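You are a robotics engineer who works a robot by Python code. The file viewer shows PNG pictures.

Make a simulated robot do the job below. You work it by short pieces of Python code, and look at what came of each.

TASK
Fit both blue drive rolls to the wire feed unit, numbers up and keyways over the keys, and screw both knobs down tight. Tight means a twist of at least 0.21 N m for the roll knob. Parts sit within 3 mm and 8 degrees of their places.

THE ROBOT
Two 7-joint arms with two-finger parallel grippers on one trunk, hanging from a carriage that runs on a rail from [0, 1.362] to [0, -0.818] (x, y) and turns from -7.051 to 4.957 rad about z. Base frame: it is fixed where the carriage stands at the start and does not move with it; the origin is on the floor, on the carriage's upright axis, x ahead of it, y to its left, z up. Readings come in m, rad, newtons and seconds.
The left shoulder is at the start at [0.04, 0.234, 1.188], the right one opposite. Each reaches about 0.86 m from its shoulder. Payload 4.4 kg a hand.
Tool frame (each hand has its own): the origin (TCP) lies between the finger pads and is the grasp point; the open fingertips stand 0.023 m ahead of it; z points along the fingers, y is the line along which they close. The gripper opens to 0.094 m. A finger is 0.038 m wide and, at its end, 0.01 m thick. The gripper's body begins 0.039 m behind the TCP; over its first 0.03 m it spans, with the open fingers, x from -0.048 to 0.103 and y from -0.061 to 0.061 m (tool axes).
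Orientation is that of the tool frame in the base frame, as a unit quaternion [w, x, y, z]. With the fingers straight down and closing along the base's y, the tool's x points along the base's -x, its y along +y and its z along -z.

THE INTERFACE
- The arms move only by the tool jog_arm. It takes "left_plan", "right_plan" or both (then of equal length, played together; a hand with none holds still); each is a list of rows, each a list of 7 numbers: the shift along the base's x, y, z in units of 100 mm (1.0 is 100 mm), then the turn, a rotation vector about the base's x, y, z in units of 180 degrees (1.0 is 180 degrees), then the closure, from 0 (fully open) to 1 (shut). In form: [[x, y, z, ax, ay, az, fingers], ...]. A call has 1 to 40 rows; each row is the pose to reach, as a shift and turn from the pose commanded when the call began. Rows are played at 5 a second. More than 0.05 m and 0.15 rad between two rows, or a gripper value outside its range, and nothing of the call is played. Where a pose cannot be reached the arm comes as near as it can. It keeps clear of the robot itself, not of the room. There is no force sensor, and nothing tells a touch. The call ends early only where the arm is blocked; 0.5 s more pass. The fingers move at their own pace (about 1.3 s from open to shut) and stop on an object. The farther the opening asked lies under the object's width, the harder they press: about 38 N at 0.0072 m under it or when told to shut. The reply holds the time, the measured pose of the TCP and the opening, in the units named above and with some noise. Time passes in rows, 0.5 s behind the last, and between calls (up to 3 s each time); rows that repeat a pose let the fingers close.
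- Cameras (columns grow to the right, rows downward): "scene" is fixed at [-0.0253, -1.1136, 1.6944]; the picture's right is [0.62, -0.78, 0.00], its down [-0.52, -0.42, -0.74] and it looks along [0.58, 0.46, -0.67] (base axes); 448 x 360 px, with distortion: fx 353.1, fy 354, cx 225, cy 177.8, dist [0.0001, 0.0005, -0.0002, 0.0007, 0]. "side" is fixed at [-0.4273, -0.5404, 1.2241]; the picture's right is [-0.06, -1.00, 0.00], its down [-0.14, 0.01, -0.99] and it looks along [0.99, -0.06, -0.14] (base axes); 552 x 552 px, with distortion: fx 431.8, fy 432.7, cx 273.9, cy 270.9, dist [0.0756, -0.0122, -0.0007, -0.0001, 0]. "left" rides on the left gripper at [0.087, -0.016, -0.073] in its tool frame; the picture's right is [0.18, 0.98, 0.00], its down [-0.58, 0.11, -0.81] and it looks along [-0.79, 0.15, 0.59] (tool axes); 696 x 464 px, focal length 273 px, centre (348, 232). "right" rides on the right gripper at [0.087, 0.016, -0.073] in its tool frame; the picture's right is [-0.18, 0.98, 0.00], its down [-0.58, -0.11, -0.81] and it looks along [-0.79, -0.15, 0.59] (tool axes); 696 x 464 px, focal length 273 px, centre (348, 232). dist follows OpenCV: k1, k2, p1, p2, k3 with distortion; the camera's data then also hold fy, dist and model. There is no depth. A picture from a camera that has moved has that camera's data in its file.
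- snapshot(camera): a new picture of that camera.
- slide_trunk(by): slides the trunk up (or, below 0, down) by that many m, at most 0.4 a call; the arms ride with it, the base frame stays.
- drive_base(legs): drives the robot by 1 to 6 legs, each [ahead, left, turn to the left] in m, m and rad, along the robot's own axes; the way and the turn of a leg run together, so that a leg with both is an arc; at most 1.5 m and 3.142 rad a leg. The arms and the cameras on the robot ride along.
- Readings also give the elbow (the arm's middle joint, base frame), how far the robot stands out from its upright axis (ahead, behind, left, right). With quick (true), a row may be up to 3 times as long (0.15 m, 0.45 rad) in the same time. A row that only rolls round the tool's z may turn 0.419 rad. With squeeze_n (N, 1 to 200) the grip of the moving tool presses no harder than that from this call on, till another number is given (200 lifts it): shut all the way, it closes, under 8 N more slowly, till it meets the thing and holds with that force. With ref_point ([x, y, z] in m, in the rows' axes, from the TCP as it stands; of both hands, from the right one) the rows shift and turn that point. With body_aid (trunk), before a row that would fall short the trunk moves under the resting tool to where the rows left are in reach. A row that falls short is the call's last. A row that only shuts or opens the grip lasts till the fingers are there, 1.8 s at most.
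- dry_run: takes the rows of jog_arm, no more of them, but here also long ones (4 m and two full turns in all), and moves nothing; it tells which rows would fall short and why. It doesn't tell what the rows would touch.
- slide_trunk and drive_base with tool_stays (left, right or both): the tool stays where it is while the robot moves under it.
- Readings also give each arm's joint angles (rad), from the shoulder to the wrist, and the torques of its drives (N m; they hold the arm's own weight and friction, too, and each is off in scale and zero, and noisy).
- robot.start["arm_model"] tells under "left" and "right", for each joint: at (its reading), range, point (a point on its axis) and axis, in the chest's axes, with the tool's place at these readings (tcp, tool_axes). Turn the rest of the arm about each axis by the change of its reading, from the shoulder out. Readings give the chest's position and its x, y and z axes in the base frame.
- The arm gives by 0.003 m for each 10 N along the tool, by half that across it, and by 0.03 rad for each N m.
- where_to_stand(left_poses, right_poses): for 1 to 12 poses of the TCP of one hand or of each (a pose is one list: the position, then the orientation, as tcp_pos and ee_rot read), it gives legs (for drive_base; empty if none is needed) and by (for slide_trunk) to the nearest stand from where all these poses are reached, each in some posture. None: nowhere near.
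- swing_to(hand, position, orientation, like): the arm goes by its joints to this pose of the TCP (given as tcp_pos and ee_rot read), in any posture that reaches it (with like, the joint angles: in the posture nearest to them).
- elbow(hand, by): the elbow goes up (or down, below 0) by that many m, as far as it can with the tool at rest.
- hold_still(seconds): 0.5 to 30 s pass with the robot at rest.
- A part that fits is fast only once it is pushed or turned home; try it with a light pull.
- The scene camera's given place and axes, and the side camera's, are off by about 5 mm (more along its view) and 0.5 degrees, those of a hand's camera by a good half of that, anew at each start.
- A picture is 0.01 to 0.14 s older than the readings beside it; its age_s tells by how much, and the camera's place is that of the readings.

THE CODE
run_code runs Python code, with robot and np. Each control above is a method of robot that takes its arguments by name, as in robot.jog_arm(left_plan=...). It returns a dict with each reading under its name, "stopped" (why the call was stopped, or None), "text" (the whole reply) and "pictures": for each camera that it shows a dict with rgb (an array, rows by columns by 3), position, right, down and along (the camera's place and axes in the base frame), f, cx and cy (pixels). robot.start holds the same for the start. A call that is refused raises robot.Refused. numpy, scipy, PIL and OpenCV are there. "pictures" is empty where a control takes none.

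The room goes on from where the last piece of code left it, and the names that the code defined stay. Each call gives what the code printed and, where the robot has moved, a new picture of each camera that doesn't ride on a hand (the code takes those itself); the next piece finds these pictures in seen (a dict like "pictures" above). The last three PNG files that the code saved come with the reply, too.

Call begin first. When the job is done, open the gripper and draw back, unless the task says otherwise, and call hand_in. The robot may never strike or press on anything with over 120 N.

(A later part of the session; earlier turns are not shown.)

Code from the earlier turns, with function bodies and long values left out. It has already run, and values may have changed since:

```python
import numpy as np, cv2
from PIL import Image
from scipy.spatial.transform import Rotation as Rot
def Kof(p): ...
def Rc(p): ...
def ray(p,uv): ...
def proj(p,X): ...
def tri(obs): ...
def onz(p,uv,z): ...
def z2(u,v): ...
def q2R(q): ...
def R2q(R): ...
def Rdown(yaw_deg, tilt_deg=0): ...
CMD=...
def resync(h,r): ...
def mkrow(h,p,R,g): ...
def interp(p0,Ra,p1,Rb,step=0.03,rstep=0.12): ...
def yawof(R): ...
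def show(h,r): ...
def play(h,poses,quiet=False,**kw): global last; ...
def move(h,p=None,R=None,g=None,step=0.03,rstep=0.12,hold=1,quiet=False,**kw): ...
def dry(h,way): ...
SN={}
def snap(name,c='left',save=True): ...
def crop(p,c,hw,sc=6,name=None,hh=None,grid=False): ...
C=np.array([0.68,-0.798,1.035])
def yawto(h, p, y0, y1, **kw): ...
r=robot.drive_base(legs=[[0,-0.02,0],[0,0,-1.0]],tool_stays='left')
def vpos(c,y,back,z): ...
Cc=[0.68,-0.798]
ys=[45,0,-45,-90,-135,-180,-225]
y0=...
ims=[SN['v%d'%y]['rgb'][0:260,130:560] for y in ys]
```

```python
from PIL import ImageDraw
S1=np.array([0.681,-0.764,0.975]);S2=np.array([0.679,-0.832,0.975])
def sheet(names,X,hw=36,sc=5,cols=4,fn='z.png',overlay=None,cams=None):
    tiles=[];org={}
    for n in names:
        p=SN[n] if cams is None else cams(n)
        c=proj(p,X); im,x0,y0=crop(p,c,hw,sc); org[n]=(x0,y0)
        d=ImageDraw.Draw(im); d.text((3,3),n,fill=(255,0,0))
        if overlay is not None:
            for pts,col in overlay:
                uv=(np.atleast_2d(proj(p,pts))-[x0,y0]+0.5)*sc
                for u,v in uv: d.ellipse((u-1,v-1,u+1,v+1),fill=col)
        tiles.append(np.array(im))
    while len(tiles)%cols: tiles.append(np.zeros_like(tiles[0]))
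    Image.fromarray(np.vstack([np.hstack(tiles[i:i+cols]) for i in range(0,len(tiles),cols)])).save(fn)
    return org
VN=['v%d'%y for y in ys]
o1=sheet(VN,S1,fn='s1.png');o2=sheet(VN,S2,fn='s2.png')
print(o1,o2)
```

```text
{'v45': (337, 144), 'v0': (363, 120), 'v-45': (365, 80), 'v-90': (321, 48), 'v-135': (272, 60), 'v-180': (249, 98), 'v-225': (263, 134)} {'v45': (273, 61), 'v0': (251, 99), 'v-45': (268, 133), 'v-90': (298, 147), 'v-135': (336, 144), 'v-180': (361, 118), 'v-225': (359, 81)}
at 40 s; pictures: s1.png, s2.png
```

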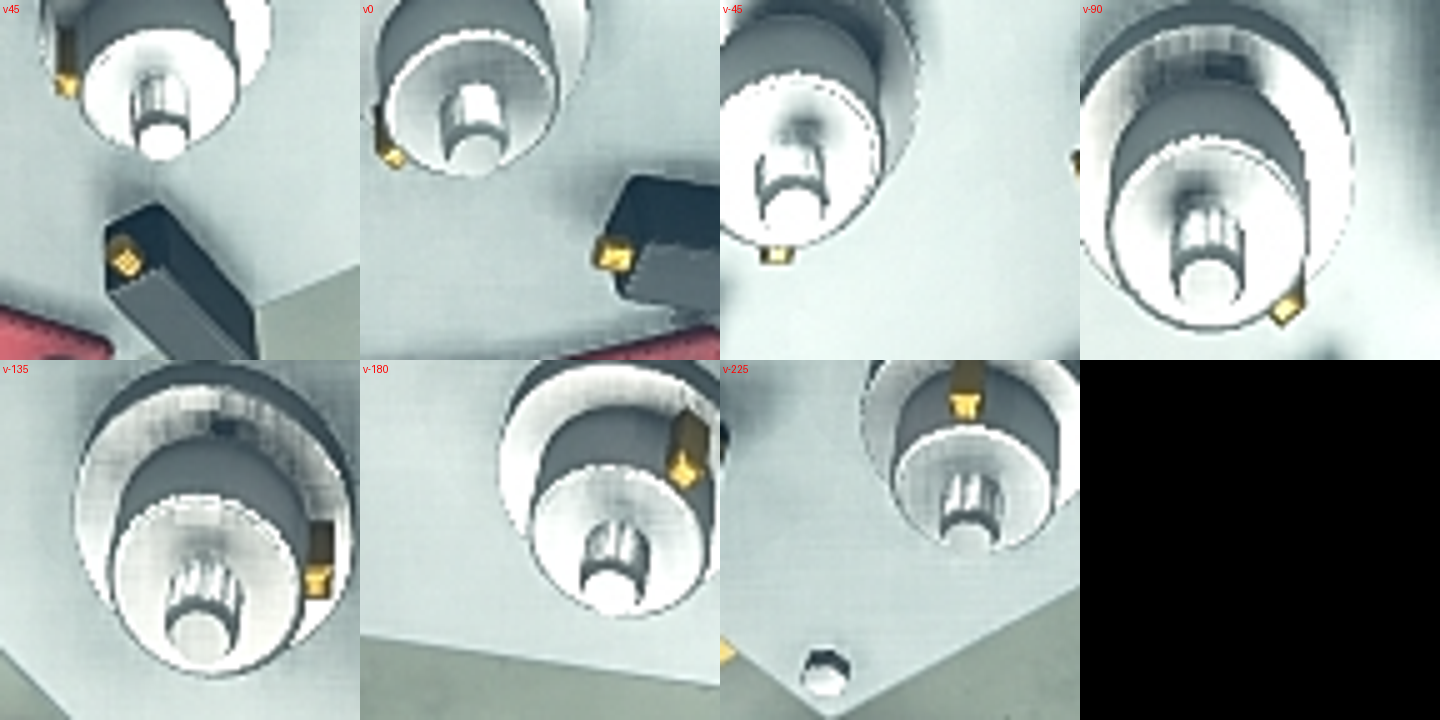

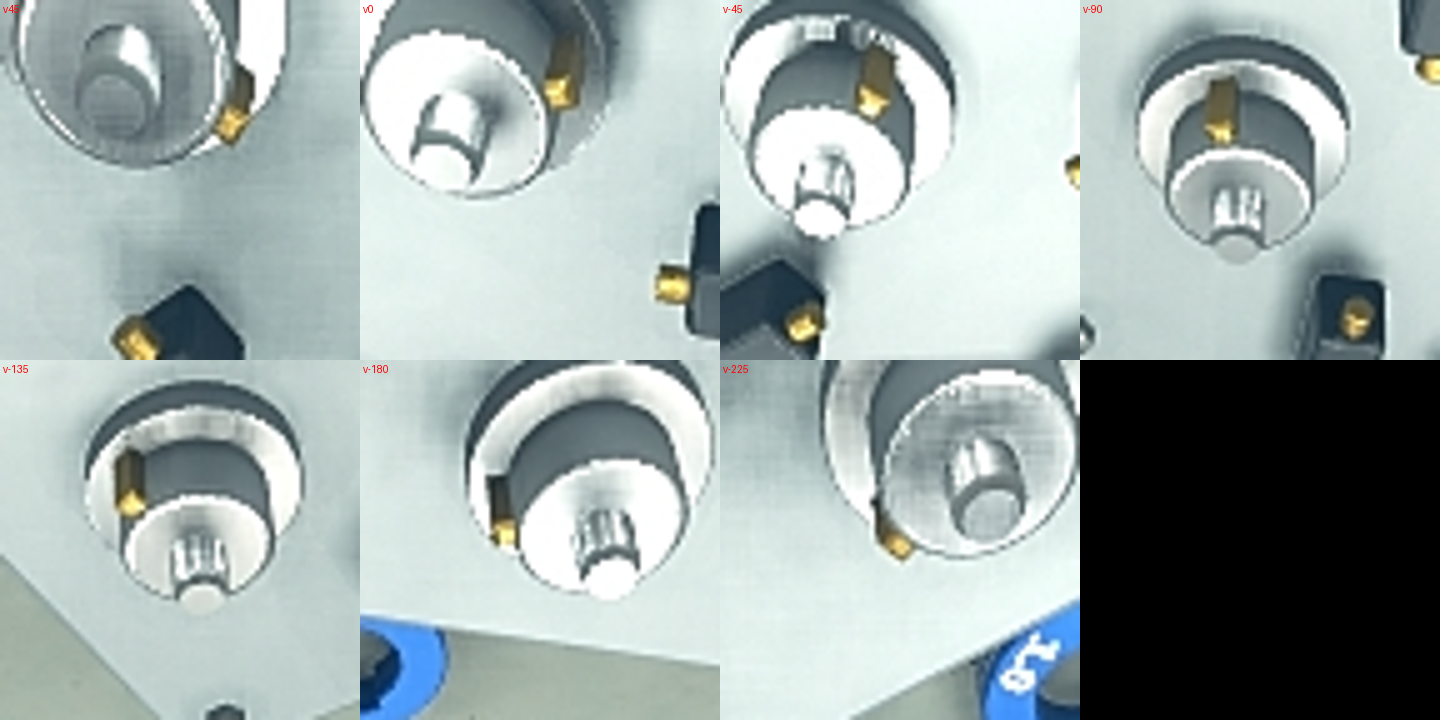

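```python
from scipy.optimize import least_squares
def unsheet(org,names,pts,hw=36,sc=5,cols=4):
    out={}
    for i,(n,pt) in enumerate(zip(names,pts)):
        if pt is None: continue
        T=2*hw*sc
        out[n]=np.array([org[n][0]+(pt[0]-(i%cols)*T)/sc-0.5,org[n][1]+(pt[1]-(i//cols)*T)/sc-0.5])
    return out
OBS={}
OBS['st1']=unsheet(o1,VN,[(161,141),(474,152),(793,211),(1208,283),(200,636),(611,593),(969,537)])
OBS['k1']=unsheet(o1,VN,[(66,85),(394,158),None,(1285,311),(317,583),(683,469),(965,405)])
OBS['st2']=unsheet(o2,VN,[(115,105),(446,171),(820,220),(1236,247),(201,598),(610,579),(986,513)])
OBS['k2']=unsheet(o2,VN,[(231,124),(559,92),(872,101),(1221,130),(131,503),(504,534),(898,545)])
for k in OBS: print(k,tri([(SN[n],uv) for n,uv in OBS[k].items()]))
# nominal mount
Mn=np.array([[0.1832,0.9831,0],[-0.5812,0.1075,-0.8066],[-0.7928,0.1484,0.5911]]).T
for n in VN:
    p=SN[n];Rt=q2R(p['q']).as_matrix()
    print(n,Rt.T@(p['position']-p['tcp']),np.round((Rt.T@Rc(p)).T.ravel(),4))
```

```text
st1 (array([ 0.6774, -0.7734,  0.977 ]), [array([ 2.1, -1.2]), array([1.5, 0.7]), array([3.5, 0.8]), array([ 0.3, -1.2]), array([2.4, 1.4]), array([ 2.2, -0.4]), array([1.5, 0.5])])
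k1 (array([ 0.6877, -0.7801,  0.9665]), [array([ 2., -0.]), array([1.4, 0.8]), array([ 1.1, -2. ]), array([2.7, 0.9]), array([1.9, 0.2]), array([1. , 0.4])])
st2 (array([ 0.6772, -0.8419,  0.9774]), [array([ 2.4, -1.2]), array([ 0.7, -0.4]), array([ 3.5, -0.1]), array([ 0.3, -0.8]), array([1.6, 1.3]), array([ 1.5, -0.1]), array([2.7, 1.5])])
k2 (array([ 0.673 , -0.8306,  0.9661]), [array([ 2.3, -1.7]), array([1.3, 0.4]), array([3.3, 0.3]), array([ 0.1, -1.1]), array([1.4, 1.5]), array([1.4, 0.1]), array([2.1, 0.5])])
v45 [ 0.0864 -0.0163 -0.0725] [ 0.1825  0.9832  0.0013 -0.5802  0.1088 -0.8072 -0.7937  0.1466  0.5903]
v0 [ 0.0879 -0.0164 -0.0727] [ 0.1864  0.9825  0.0004 -0.5803  0.1104 -0.8069 -0.7928  0.1501  0.5907]
v-45 [ 0.0883 -0.0173 -0.0734] [ 0.1864  0.9825  0.0014 -0.5794  0.1111 -0.8074 -0.7934  0.1497  0.5899]
v-90 [ 0.0874 -0.0143 -0.0726] [ 0.1861  0.9825  0.0013 -0.5801  0.1109 -0.8069 -0.793   0.1494  0.5906]
v-135 [ 0.0872 -0.0162 -0.0721] [ 0.1825  0.9832  0.0013 -0.582   0.1091 -0.8058 -0.7924  0.1463  0.5921]
v-180 [ 0.0876 -0.016  -0.0738] [ 0.1858  0.9826 -0.001  -0.5809  0.1091 -0.8066 -0.7925  0.1505  0.591 ]
v-225 [ 0.0871 -0.0157 -0.0723] [ 0.1872  0.9823  0.0002 -0.581   0.1108 -0.8063 -0.7921  0.1508  0.5914]
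at 40 s; pictures: none, as the robot has not moved
```

```python
import time
t=time.time()
ps=[robot.snapshot(camera='left')['pictures']['left'] for i in range(8)]
print(time.time()-t)
for p in ps: print(p['position'],p['along'],p['right'])
print(np.std([p['rgb'].astype(float) for p in ps],axis=0).mean())
rs=[robot.hold_still(seconds=0.5) for i in range(4)]
for r in rs: print(r['clock'],r['left_tcp_pos'],r['left_ee_rot'],r['left_joint angles'],r['chest position'])
```

```text
10.590641975402832
[ 0.7617 -0.8578  1.1122] [-0.6656  0.4572 -0.5899] [-0.5664 -0.8242  0.0002]
[ 0.7617 -0.8578  1.1122] [-0.6656  0.4572 -0.5899] [-0.5664 -0.8242  0.0002]
[ 0.7617 -0.8578  1.1122] [-0.6656  0.4572 -0.5899] [-0.5664 -0.8242  0.0002]
[ 0.7617 -0.8578  1.1122] [-0.6656  0.4572 -0.5899] [-0.5664 -0.8242  0.0002]
[ 0.7617 -0.8578  1.1122] [-0.6656  0.4572 -0.5899] [-0.5664 -0.8242  0.0002]
[ 0.7617 -0.8578  1.1122] [-0.6656  0.4572 -0.5899] [-0.5664 -0.8242  0.0002]
[ 0.7617 -0.8578  1.1122] [-0.6656  0.4572 -0.5899] [-0.5664 -0.8242  0.0002]
[ 0.7617 -0.8578  1.1122] [-0.6656  0.4572 -0.5899] [-0.5664 -0.8242  0.0002]
7.651236032222091
40.0 [0.6891, -0.8069, 1.0401] [0.001, 0.924, -0.383, -0.001] [1.274, 1.618, -1.251, 1.817, 1.592, -1.592, -2.738] [-0.0005, -0.8062, 1.1889]
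40.5 [0.6891, -0.8069, 1.0401] [0.001, 0.924, -0.383, -0.001] [1.274, 1.618, -1.251, 1.817, 1.592, -1.592, -2.738] [-0.0005, -0.8062, 1.1889]
41.0 [0.6891, -0.8069, 1.0401] [0.001, 0.924, -0.383, -0.001] [1.274, 1.618, -1.251, 1.817, 1.592, -1.592, -2.738] [-0.0005, -0.8062, 1.1889]
41.6 [0.6891, -0.8069, 1.0401] [0.001, 0.924, -0.383, -0.001] [1.274, 1.618, -1.251, 1.817, 1.592, -1.592, -2.738] [-0.0005, -0.8062, 1.1889]
at 42 s; pictures: scene, side
```

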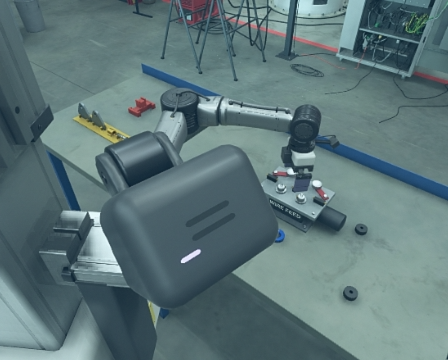

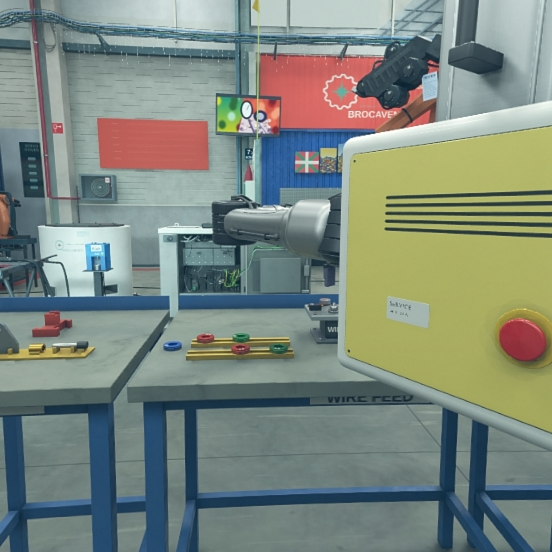

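```python
yawto('left',[0.68,-0.807,1.05],-225,-180)
tv=[(-180,-180,25),(-180,-90,25),(-90,0,25),(0,0,45)]
cur=-180
def aimcam(target,R,dist,elev=18):
    # place TCP so that target lies 'elev' deg above the picture centre at range dist
    Rt=R.as_matrix(); a=np.radians(elev)
    d=Rt@Mn@np.array([0,-np.sin(a),np.cos(a)])
    return np.array(target)-d*dist-Rt@np.array([0.087,-0.016,-0.073])
def lowest(p,R):
    pts=np.array([[x,y,0.023] for x in(-.019,.019) for y in(-.057,.057)]+[[x,y,z] for x in(-.048,.103) for y in (-.061,.061) for z in(-.039,-.07)])
    return (p+R.apply(pts))[:,2].min()
T0=[0.677,-0.807,0.97]
for y,t in [(-180,25),(-90,25),(0,25),(0,-15)]:
    R=Rdown(y,t);p=aimcam(T0,R,0.19,22);print(y,t,p,lowest(p,R),(R.as_matrix()@Mn)[:,2])
```

```text
left t 43.3 p [ 0.6813 -0.8073  1.0499] err_mm [ 1.3 -0.3 -0.1] rerr_deg [-0.11 -0.   -0.23] yaw 179.8 w 0.0938 
   q [1.253, 1.628, -1.204, 1.85, 1.602, -1.613, -1.93] tq [11.94, 7.55, 8.9, -0.21, 0.19, -0.15, -0.22] stop None
-180 25 [ 0.6498 -0.8045  1.055 ] 1.0261447251865117 [-0.4687 -0.1484 -0.8708]
-90 25 [ 0.6745 -0.8342  1.055 ] 1.0261447251865117 [ 0.1484 -0.4687 -0.8708]
0 25 [ 0.7042 -0.8095  1.055 ] 1.0261447251865117 [ 0.4687  0.1484 -0.8708]
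0 -15 [ 0.6432 -0.8095  1.0526] 1.0254664816698476 [ 0.9188  0.1484 -0.3658]
at 43 s; pictures: scene, side
```

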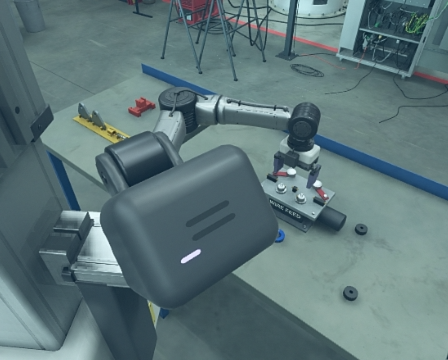

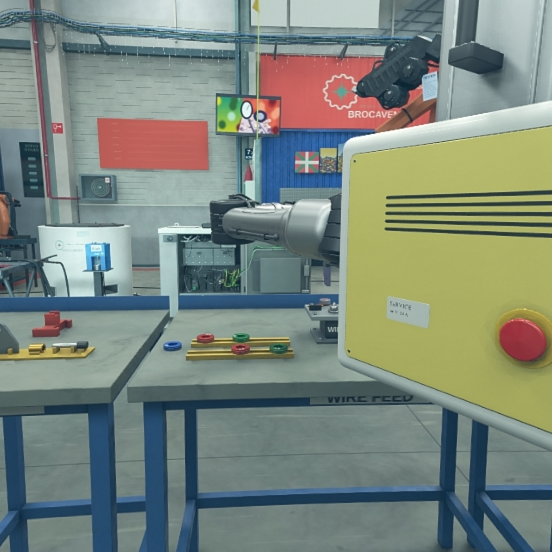

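```python
TN=[]
for y,t,dist,el in [(-180,35,0.16,15),(-180,15,0.25,28),(-90,30,0.18,15),(0,20,0.17,15),(0,-15,0.19,20)]:
    R=Rdown(y,t);p=aimcam(T0,R,dist,el)
    lo=lowest(p,R); print(y,t,p,lo)
    assert lo>1.0
    rr=dry('left',[(p,R)])
    if 'short' in rr['text']: continue
    move('left',p,R,hold=3)
    n='t%d_%d'%(y,t); snap(n,save=False);TN.append(n)
S1=np.array([0.6774,-0.7734,0.970]);S2=np.array([0.6772,-0.8419,0.970])
ot1=sheet(TN,S1,fn='s1.png');ot2=sheet(TN,S2,fn='s2.png')
```

```text
-180 35 [ 0.6567 -0.8045  1.019 ] 0.9892290595852786
Traceback (most recent call last):
  File "code14", line 6, in <module>
    assert lo>1.0
           ^^^^^^
AssertionError
at 43 s; pictures: none, as the robot has not moved
```

```python
TN=[]
for y,t,dist,el in [(-180,35,0.18,15),(-180,15,0.25,28),(-90,30,0.19,15),(0,20,0.18,18),(0,-15,0.19,20)]:
    R=Rdown(y,t);p=aimcam(T0,R,dist,el)
    lo=lowest(p,R); print(y,t,p,lo)
    if lo<1.005: continue
    rr=dry('left',[(p,R)])
    if 'short' in rr['text']: continue
    move('left',p,R,hold=3)
    n='t%d_%d'%(y,t); snap(n,save=False);TN.append(n)
S1=np.array([0.6774,-0.7734,0.970]);S2=np.array([0.6772,-0.8419,0.970])
ot1=sheet(TN,S1,fn='s1.png');ot2=sheet(TN,S2,fn='s2.png')
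```

```text
-180 35 [ 0.6578 -0.8022  1.0388] 1.0090624043465577
every row is in reach
left t 45.3 p [ 0.658  -0.8035  1.0396] err_mm [ 0.2 -1.3  0.8] rerr_deg [-0.    0.09 -0.  ] yaw -180.0 w 0.0938 
   q [1.161, 1.74, -1.262, 2.253, 0.948, -1.442, -1.55] tq [10.11, 7.9, 8.49, 0.16, -0.24, -0.45, -0.18] stop None
-180 15 [ 0.6567 -0.8029  1.1221] 1.0949493906058112
every row is in reach
left t 46.7 p [ 0.6562 -0.8036  1.1231] err_mm [-0.5 -0.7  1. ] rerr_deg [ 0.   -0.06 -0.  ] yaw -180.0 w 0.0938 
   q [1.307, 1.677, -1.051, 2.054, 1.457, -1.731, -1.803] tq [11.0, 5.29, 7.78, -0.86, -0.07, -0.17, -0.03] stop None
-90 30 [ 0.6711 -0.8187  1.05  ] 1.020620049922591
every row is in reach
left t 50.2 p [ 0.6702 -0.8192  1.0508] err_mm [-0.9 -0.5  0.8] rerr_deg [-0.34  0.02 -0.08] yaw -90.1 w 0.0938 
   q [1.854, 1.398, -1.911, 1.778, 1.491, -2.007, -0.234] tq [15.88, -4.38, 8.86, -0.31, 0.05, -0.84, -0.14] stop None
0 20 [ 0.6866 -0.8104  1.0443] 1.016145142572013
every row is in reach
left t 53.7 p [ 0.6855 -0.8111  1.0443] err_mm [-1.1 -0.7  0. ] rerr_deg [-0.04 -0.08 -0.23] yaw -0.2 w 0.0938 
   q [1.756, 1.534, -1.763, 1.599, 1.883, -1.733, 1.075] tq [15.25, -5.0, 8.0, -0.2, 0.38, -0.54, -0.25] stop None
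0 -15 [ 0.6388 -0.8105  1.0477] 1.020580601203669
every row is in reach
left t 55.6 p [ 0.6393 -0.813   1.0487] err_mm [ 0.5 -2.5  1. ] rerr_deg [-0.08  0.05 -0.24] yaw -0.2 w 0.0938 
   q [1.749, 1.691, -1.691, 2.143, 1.323, -1.595, 1.429] tq [12.43, -3.63, 7.82, -0.22, -0.02, -0.4, -0.15] stop None
at 56 s; pictures: scene, side, s1.png, s2.png
```

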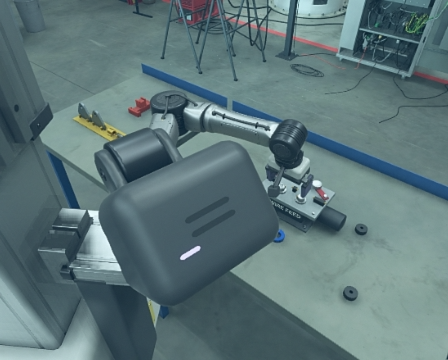

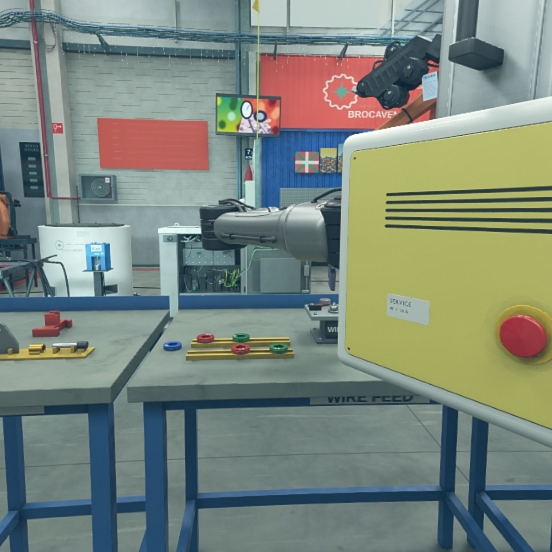

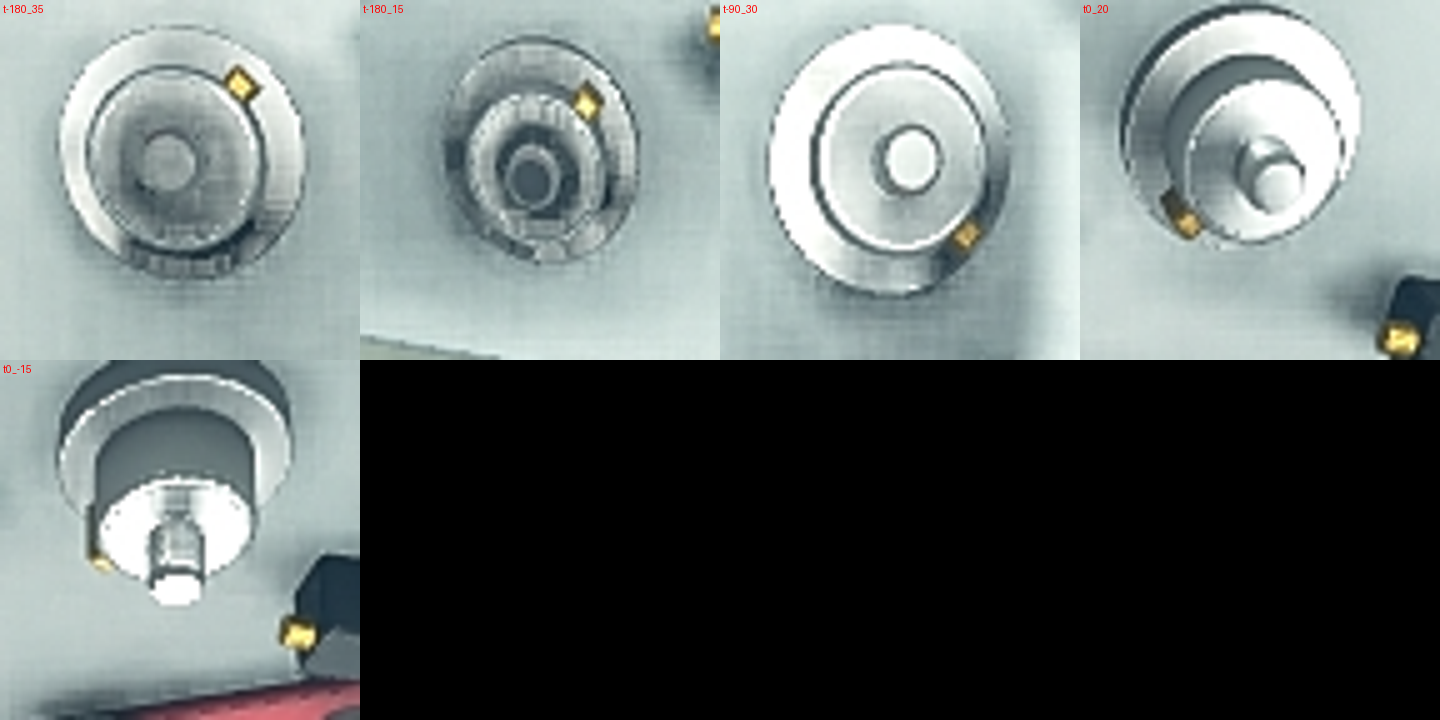

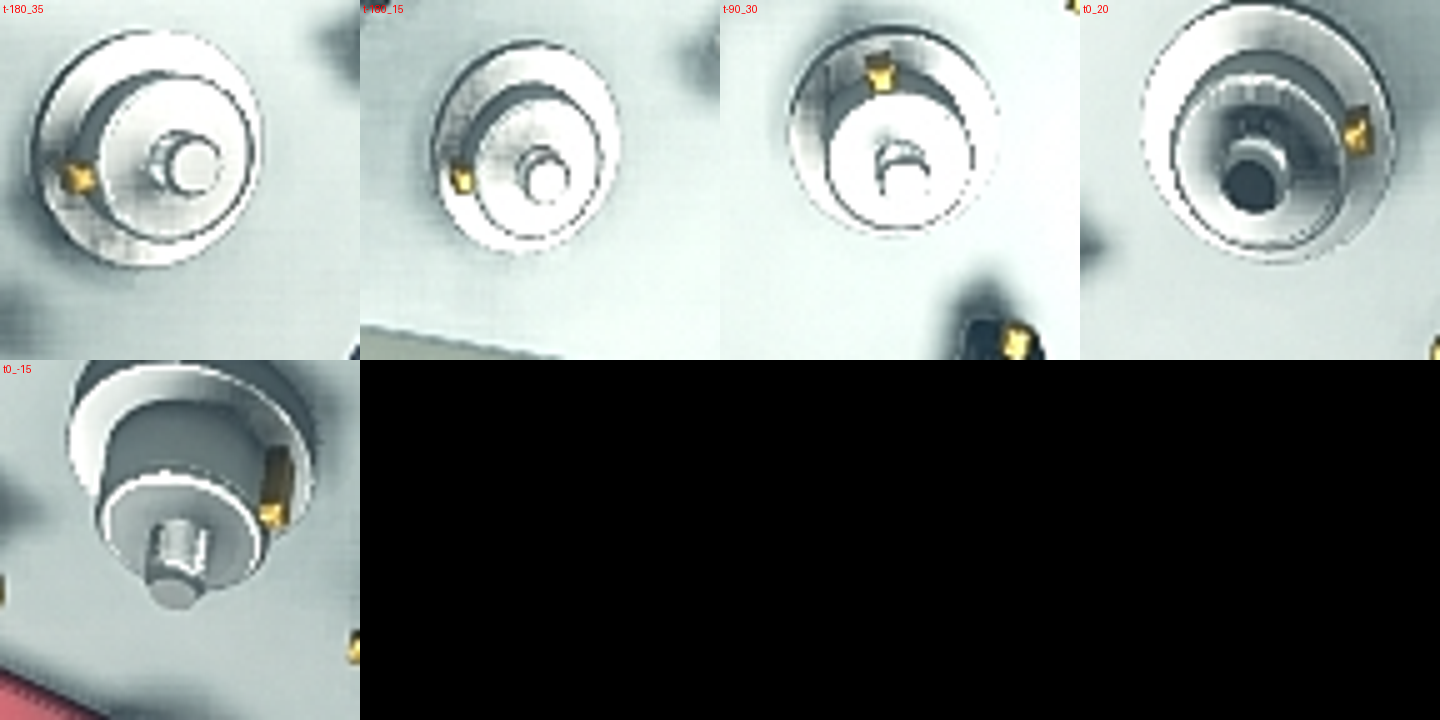

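```python
OBS['st1'].update(unsheet(ot1,TN,[(169,162),(531,178),(910,159),(1276,187),(176,590)]))
OBS['k1'].update(unsheet(ot1,TN,[(239,86),(587,104),(966,236),(1187,224),(101,563)]))
OBS['st2'].update(unsheet(ot2,TN,[(193,165),(545,180),(904,183),(1249,187),(174,594)]))
OBS['k2'].update(unsheet(ot2,TN,[(81,178),(463,181),(881,78),(1356,137),(271,515)]))
ALLN=VN+TN
mt=np.mean([q2R(SN[n]['q']).inv().apply(SN[n]['position']-SN[n]['tcp']) for n in ALLN],axis=0)
mR=Rot.from_matrix([q2R(SN[n]['q']).as_matrix().T@Rc(SN[n]) for n in ALLN]).mean()
print(mt,mR.as_matrix().T)
mt=np.array([0.0871,-0.0161,-0.0728])
def toolpose(p):
    # mean of the two noisy readings
    Ra=Rot.from_matrix(Rc(p))*mR.inv(); Rb=q2R(p['q'])
    R=Rot.concatenate([Ra,Rb]).mean(weights=[0.6,0.4])
    return 0.5*(p['position']-R.apply(mt)+p['tcp']),R
CAL=np.zeros(8)
def camfrom(tp,R,cal=None):
    cal=CAL if cal is None else cal
    M=(R*mR*Rot.from_rotvec(cal[3:6])).as_matrix()
    return dict(position=tp+R.apply(mt+cal[:3]),right=M[:,0],down=M[:,1],along=M[:,2],f=273.2*(1+cal[6]),cx=347.5,cy=231.5)
def fproj(c,X):
    v=(np.atleast_2d(X)-c['position'])@np.array([c['right'],c['down'],c['along']]).T
    return (v[:,:2]/v[:,2:]*c['f']+[c['cx'],c['cy']]).squeeze()
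def BA(names,OBS,sp=0.0005,sr=0.0017):
    keys=list(OBS);TP={n:toolpose(SN[n]) for n in names}
    X0=[tri([(SN[n],uv) for n,uv in OBS[k].items()])[0] for k in keys]
    def unpack(x):
        cal=np.r_[x[:6],0,0];d=x[6:6+6*len(names)].reshape(-1,6);X=x[6+6*len(names):].reshape(-1,3)
        cams={n:camfrom(TP[n][0]+d[i,:3],Rot.from_rotvec(d[i,3:])*TP[n][1],cal) for i,n in enumerate(names)}
        return cal,d,X,cams
    def res(x):
        cal,d,X,cams=unpack(x)
        e=[(fproj(cams[n],X[j])-uv)/0.35 for j,k in enumerate(keys) for n,uv in OBS[k].items()]
        return np.r_[np.concatenate(e),cal[:3]/0.0025,cal[3:6]/0.005,(d[:,:3]/sp).ravel(),(d[:,3:]/sr).ravel()]
    x0=np.r_[np.zeros(6+6*len(names)),np.ravel(X0)]
    o=least_squares(res,x0,x_scale=0.001,loss='soft_l1',f_scale=2)
    cal,d,X,cams=unpack(o.x)
    sd=np.sqrt(np.diag(np.linalg.inv(o.jac.T@o.jac)))
    ne=2*sum(len(v) for v in OBS.values())
    print('rms px',0.35*np.sqrt(np.mean(o.fun[:ne]**2)),'cal mm',cal[:3]*1e3,'deg',np.degrees(cal[3:6]),'sd',sd[:3]*1e3,np.degrees(sd[3:6]))
    print('pose corr rms',d[:,:3].std(0)*1e3,np.degrees(d[:,3:].std(0)))
    for j,k in enumerate(keys): print(k,X[j],sd[6+6*len(names)+3*j:][:3]*1e3)
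    return cal,dict(zip(keys,X)),cams
CAL,PT,CAMS=BA(ALLN,OBS)
for n in ALLN: CAMS[n]['rgb']=SN[n]['rgb']
def rect(c,center,z,half=0.12,res=0.0003,hy=None):
    # top view: up = +x, left = +y
    hy=hy or half
    nx=int(2*half/res);ny=int(2*hy/res)
    xs=center[0]+half-(np.arange(nx)+.5)*res; ys_=center[1]+hy-(np.arange(ny)+.5)*res
    Y,X=np.meshgrid(ys_,xs)
    uv=fproj(c,np.c_[X.ravel(),Y.ravel(),np.full(X.size,z)]).reshape(nx,ny,2).astype(np.float32)
    return cv2.remap(c['rgb'],uv[...,0],uv[...,1],cv2.INTER_CUBIC)
Image.fromarray(rect(CAMS['t-180_15'],(0.69,-0.807),0.955,0.08,0.0002,0.125)).save('z.png')
```

```text
[ 0.0873 -0.0159 -0.0728] [[ 0.1842  0.9829  0.0002]
 [-0.5809  0.109  -0.8066]
 [-0.7928  0.1485  0.5911]]
rms px 0.21219305683201029 cal mm [-1.6994  1.082  -2.3803] deg [0.1229 0.0342 0.0062] sd [1.0462 0.6294 1.4214] [0.1714 0.2207 0.2073]
pose corr rms [0.2322 0.2747 0.1978] [0.0164 0.0133 0.0241]
st1 [ 0.6775 -0.7737  0.982 ] [0.2244 0.3183 0.7022]
k1 [ 0.6873 -0.7806  0.9714] [0.2349 0.2718 0.7195]
st2 [ 0.6776 -0.8411  0.9822] [0.2598 0.4035 0.7043]
k2 [ 0.6733 -0.83    0.9711] [0.2298 0.3153 0.7198]
at 56 s; pictures: z.png
```

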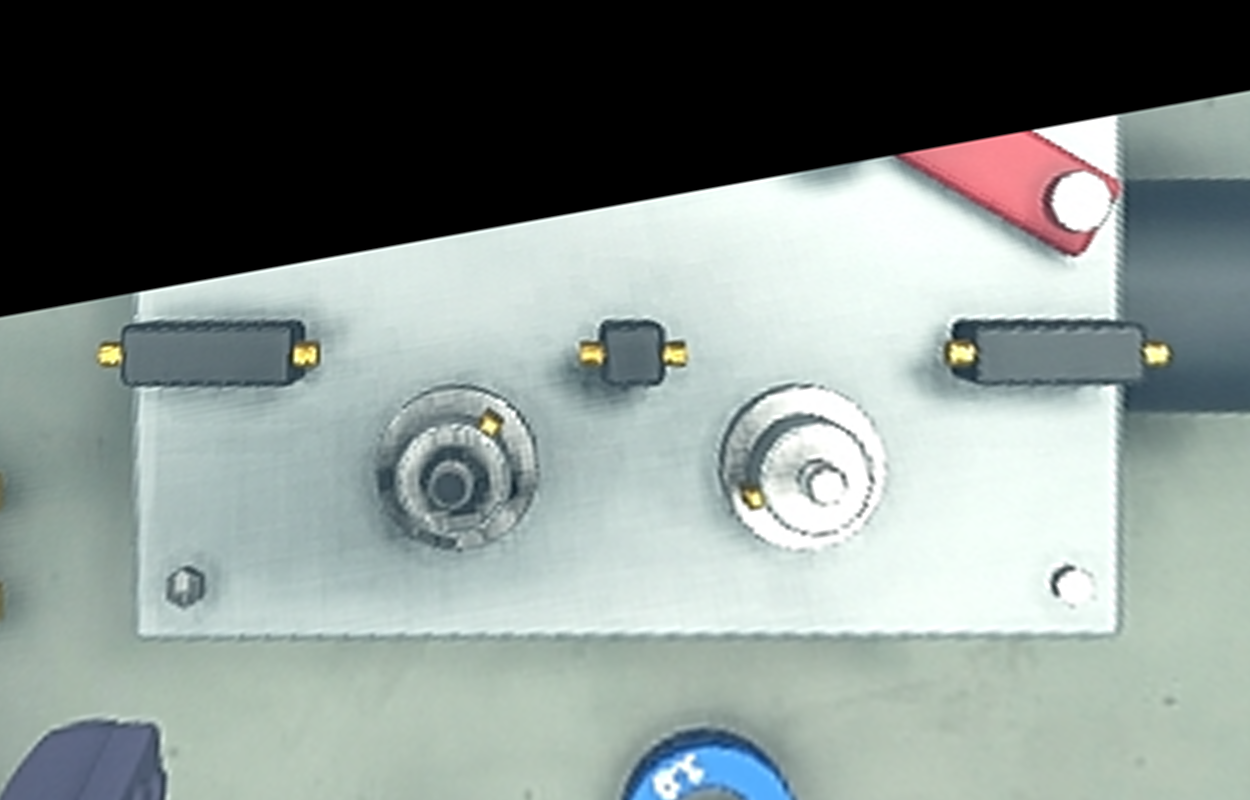

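```python
def circ(c,r,z,n=40):
    a=np.linspace(0,2*np.pi,n,endpoint=False); return np.c_[c[0]+r*np.cos(a),c[1]+r*np.sin(a),np.full(n,z)]
c1=PT['st1'];c2=PT['st2']
def shaftov(c,zp=0.957,zf=0.9615,zh=0.974):
    return [(circ(c,0.016,zp),(255,0,0)),(circ(c,0.016,zf),(0,200,0)),(circ(c,0.011,zf),(0,0,255)),(circ(c,0.011,zh),(255,0,255)),(circ(c,0.004,zh,16),(255,128,0)),(circ(c,0.003,c[2],16),(255,0,0))]
sheet(['v45','v0','v-180','v-225','t0_-15','t-180_35'],[c1[0],c1[1],0.968],hw=34,sc=7,cols=3,fn='s1.png',overlay=shaftov(c1),cams=lambda n:CAMS[n])
```

```text
at 56 s; pictures: s1.png
```

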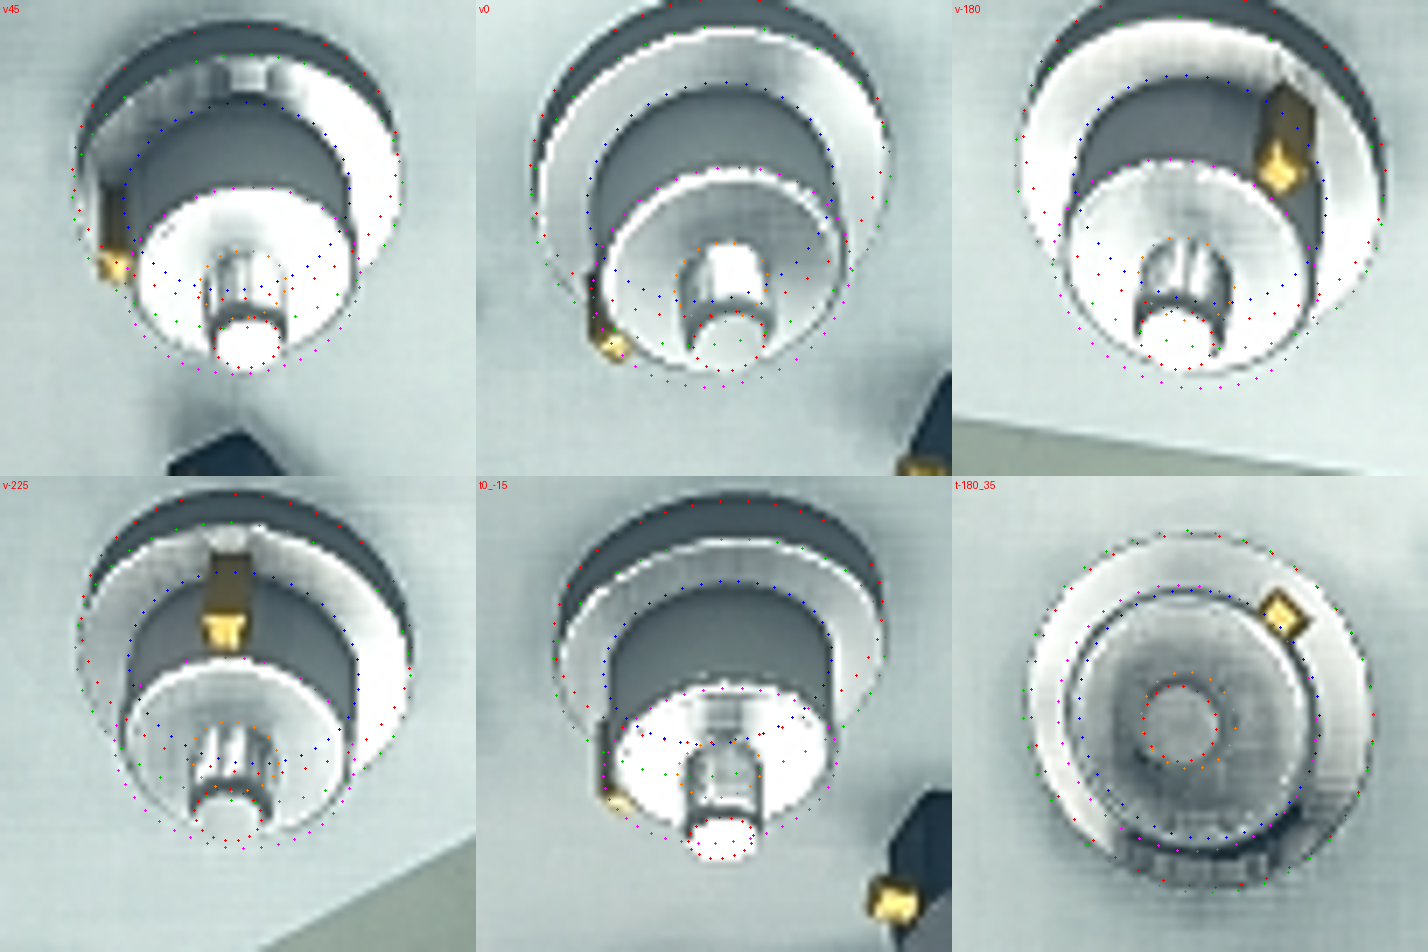

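```python
def cam(n):
    if n in CAMS: return CAMS[n]
    c=camfrom(*toolpose(SN[n])); c['rgb']=SN[n]['rgb']; return c
RB=np.array([0.568,-0.832,0.895])
move('left',[0.56,-0.82,1.06],Rdown(0))
yawto('left',[0.55,-0.82,1.04],0,-90)
BN=[]
for y,t,dist,el in [(-90,0,0.19,20),(-135,20,0.17,15),(-180,35,0.165,12),(-180,0,0.19,20)]:
    R=Rdown(y,t);p=aimcam(RB,R,dist,el)
    lo=lowest(p,R); print(y,t,p,lo)
    if lo<0.912: continue
    rr=dry('left',[(p,R)])
    if 'short' in rr['text']: continue
    move('left',p,R,hold=3)
    n='b%d_%d'%(y,t); snap(n,save=False);BN.append(n)
ob=sheet(BN,RB,hw=50,sc=6,cols=2,fn='s1.png',cams=cam)
Image.fromarray(SN[BN[-1]]['rgb']).save('z.png')
```

```text
left t 56.8 p [ 0.5609 -0.8212  1.0584] err_mm [ 0.9 -1.2 -1.6] rerr_deg [ 0.11  0.   -0.34] yaw -0.3 w 0.0938 
   q [1.747, 1.677, -1.634, 2.251, 1.627, -1.67, 1.564] tq [10.6, -3.49, 7.06, -0.86, 0.19, -0.27, -0.19] stop None
left t 59.6 p [ 0.5505 -0.8219  1.0406] err_mm [ 0.5 -1.9  0.6] rerr_deg [ 0.    0.   -0.49] yaw -90.5 w 0.0938 
   q [1.632, 1.684, -1.578, 2.286, 1.599, -1.614, 0.014] tq [10.38, -0.54, 6.88, -0.21, 0.1, -0.32, -0.13] stop None
-90 0 [ 0.5645 -0.8152  0.98  ] 0.9569518935930766
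every row is in reach
left t 60.9 p [ 0.5636 -0.8163  0.9801] err_mm [-0.9 -1.1  0.1] rerr_deg [ 0.08 -0.08 -0.16] yaw -90.2 w 0.0938 
   q [1.518, 1.686, -1.67, 2.236, 1.48, -1.447, -0.028] tq [10.39, 2.14, 7.95, 1.66, 0.19, -0.33, -0.15] stop None
-135 20 [ 0.5627 -0.8321  0.957 ] 0.9288733953389201
every row is in reach
left t 63.2 p [ 0.5613 -0.833   0.9566] err_mm [-1.4 -0.9 -0.4] rerr_deg [ 0.05  0.08 -0.08] yaw -135.1 w 0.0938 
   q [1.419, 1.497, -1.676, 2.272, 1.208, -1.679, -0.571] tq [13.92, 3.89, 7.09, 1.2, -0.03, -0.58, -0.14] stop None
-180 35 [ 0.5565 -0.8277  0.9481] 0.918331063943673
every row is in reach
left t 65.4 p [ 0.5573 -0.8287  0.949 ] err_mm [ 0.8 -1.   0.9] rerr_deg [ 0.21 -0.02 -0.29] yaw 179.6 w 0.0938 
   q [1.302, 1.581, -1.728, 2.473, 0.665, -1.55, -1.14] tq [11.16, 4.25, 6.43, 2.17, -0.19, -0.52, -0.21] stop None
-180 0 [ 0.5848 -0.8285  0.98  ] 0.9569518935930766
every row is in reach
left t 67.3 p [ 0.5843 -0.8297  0.9804] err_mm [-0.5 -1.2  0.4] rerr_deg [-0.23  0.11 -0.34] yaw 179.7 w 0.0938 
   q [1.412, 1.641, -1.56, 2.157, 1.501, -1.438, -1.635] tq [11.03, 3.13, 7.68, 0.7, 0.12, -0.29, -0.07] stop None
at 67 s; pictures: scene, side, s1.png, z.png
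```

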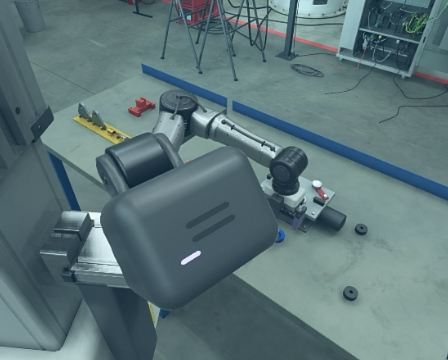

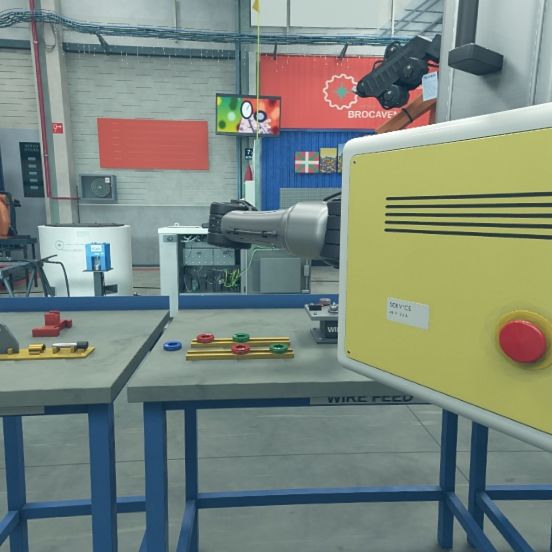

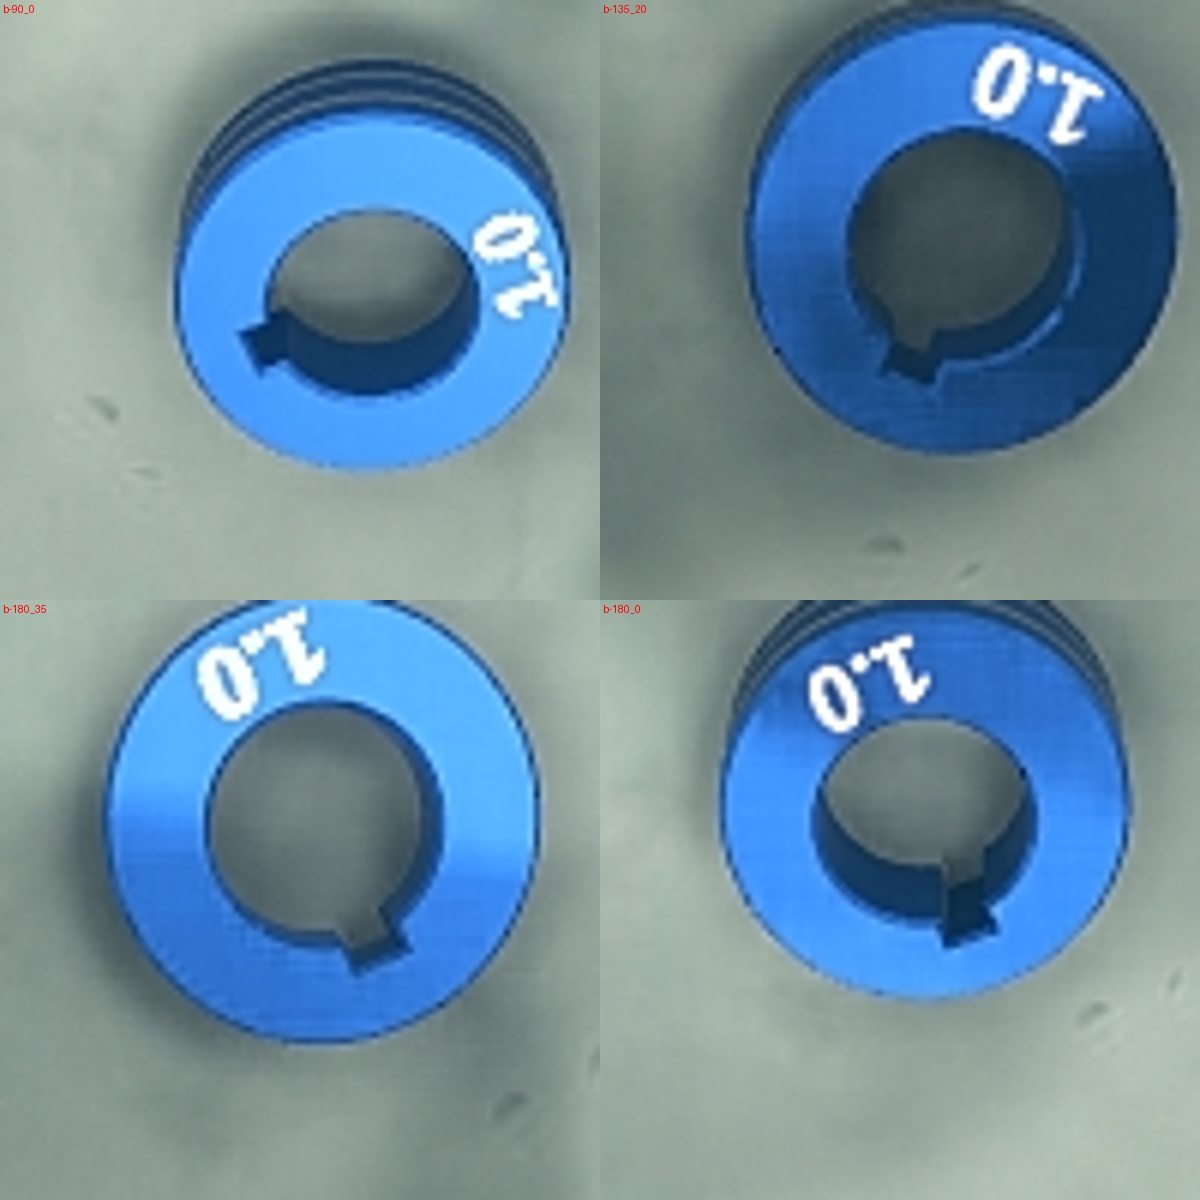

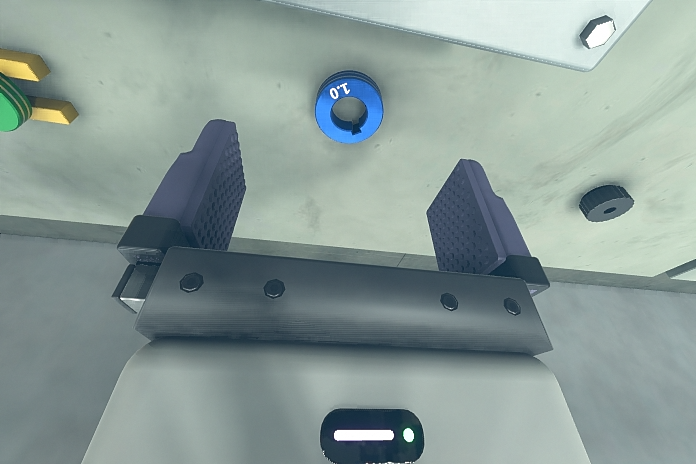

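```python
OB={}
OB['ka']=unsheet(ob,BN,[(238,333),(877,375),(356,978),(947,950)],50,6,2)
OB['kb']=unsheet(ob,BN,[(261,379),(935,389),(413,948),(1000,929)],50,6,2)
OB['dot']=unsheet(ob,BN,[(528,262),(1047,73),(268,656),(872,669)],50,6,2)
OB['mark']=unsheet(ob,BN,[(104,408),(886,545),(510,1106),(1094,1014)],50,6,2)
OBS.update(OB); ALLN=VN+TN+BN
CAL,PT,CAMS=BA(ALLN,OBS)
for n in ALLN: CAMS[n]['rgb']=SN[n]['rgb']
zt=np.mean([PT[k][2] for k in('ka','kb','dot')])
c0=0.5*(PT['dot']+0.5*(PT['ka']+PT['kb']))
print(zt,c0)
ims=[rect(cam(n),c0,zt,0.025,0.0001) for n in BN]
Image.fromarray(np.vstack([np.hstack(ims[:2]),np.hstack(ims[2:])])).save('z.png')
```

```text
rms px 0.23431044374991947 cal mm [-1.7038  0.9428 -2.4088] deg [0.1179 0.0473 0.0217] sd [1.0181 0.61   1.3179] [0.1693 0.2171 0.2025]
pose corr rms [0.2364 0.4558 0.1995] [0.0164 0.0119 0.0223]
st1 [ 0.6775 -0.7737  0.982 ] [0.223  0.3133 0.6441]
k1 [ 0.6873 -0.7806  0.9714] [0.2336 0.2682 0.6691]
st2 [ 0.6776 -0.8411  0.9822] [0.2568 0.3924 0.6468]
k2 [ 0.6733 -0.83    0.9711] [0.2274 0.3075 0.6698]
ka [ 0.5612 -0.8382  0.8926] [0.4105 0.488  1.1233]
kb [ 0.5649 -0.8435  0.8924] [0.397  0.5137 1.125 ]
dot [ 0.5907 -0.8247  0.8917] [0.3913 0.443  1.0976]
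mark [ 0.5474 -0.8599  0.8802] [0.5228 0.6599 1.2547]
0.892231037997106 [ 0.5769 -0.8328  0.8921]
at 67 s; pictures: z.png
```

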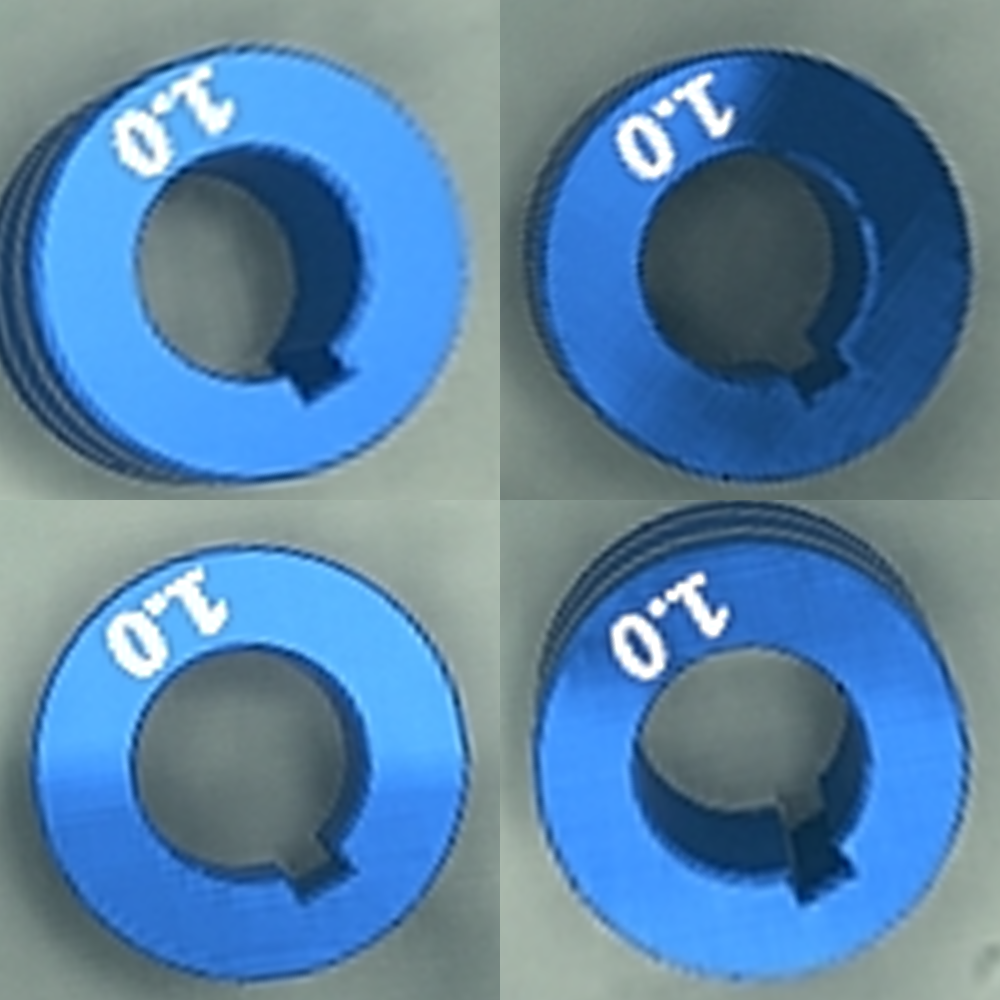

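```python
RB=np.array([0.5756,-0.8329,0.8922])
kB=np.degrees(np.arctan2(*(0.5*(PT['ka']+PT['kb'])-RB)[[1,0]]))
K1=np.degrees(np.arctan2(*(PT['k1']-PT['st1'])[[1,0]]));K2=np.degrees(np.arctan2(*(PT['k2']-PT['st2'])[[1,0]]))
print(kB,K1,K2)
yB=-90-(K2-kB-360); print(yB)
move('left',[0.57,-0.83,1.03],Rdown(-180))
yawto('left',[RB[0],RB[1],1.03],-180,yB)
move('left',[RB[0],RB[1],0.96],hold=2)
snap('f0',save=False)
def grip(h,g,n=2,**kw):
    c=CMD[h]; return play(h,[(c['p'],c['R'],g)]*n,**kw)
grip('left',0.75);snap('f1',save=False)
grip('left',0.33);snap('f2',save=False)
Image.fromarray(np.vstack([np.array(crop(SN[n],(340,160),150,4,hh=60)[0]) for n in('f0','f1','f2')])).save('z.png')
```

```text
-147.51374323577687 -34.950440269667624 111.10043944854617
11.385817315676945
left t 68.2 p [ 0.5696 -0.8299  1.0296] err_mm [-0.4  0.1 -0.4] rerr_deg [-0.23 -0.   -0.34] yaw 179.7 w 0.0938 
   q [1.466, 1.653, -1.457, 2.213, 1.583, -1.569, -1.595] tq [10.69, 2.01, 7.45, -0.11, 0.14, -0.3, -0.23] stop None
left t 73.5 p [ 0.5752 -0.8351  1.0312] err_mm [-0.4 -2.2  1.2] rerr_deg [ 0.11  0.01 -0.14] yaw 11.3 w 0.0938 
   q [1.304, 1.639, -1.288, 2.19, 1.595, -1.578, 1.74] tq [11.85, 5.16, 7.36, -0.48, 0.18, -0.18, -0.2] stop None
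left t 74.7 p [ 0.575  -0.8341  0.9613] err_mm [-0.6 -1.2  1.3] rerr_deg [ 0.23  0.02 -0.25] yaw 11.1 w 0.0938 
   q [1.18, 1.621, -1.388, 2.176, 1.468, -1.393, 1.749] tq [12.63, 8.37, 7.5, 0.52, 0.2, -0.34, -0.19] stop None
left t 76.2 p [ 0.5748 -0.8342  0.9613] err_mm [-0.8 -1.3  1.3] rerr_deg [ 0.23  0.02 -0.25] yaw 11.1 w 0.0233 
   q [1.18, 1.621, -1.388, 2.176, 1.468, -1.393, 1.749] tq [12.9, 7.82, 7.62, -0.12, 0.01, -0.24, -0.09] stop None
left t 77.6 p [ 0.5748 -0.8342  0.9613] err_mm [-0.8 -1.3  1.3] rerr_deg [ 0.23  0.02 -0.25] yaw 11.1 w 0.0636 
   q [1.18, 1.621, -1.388, 2.176, 1.468, -1.393, 1.749] tq [11.63, 7.53, 7.62, 0.48, 0.17, -0.29, -0.17] stop None
at 78 s; pictures: scene, side, z.png
```

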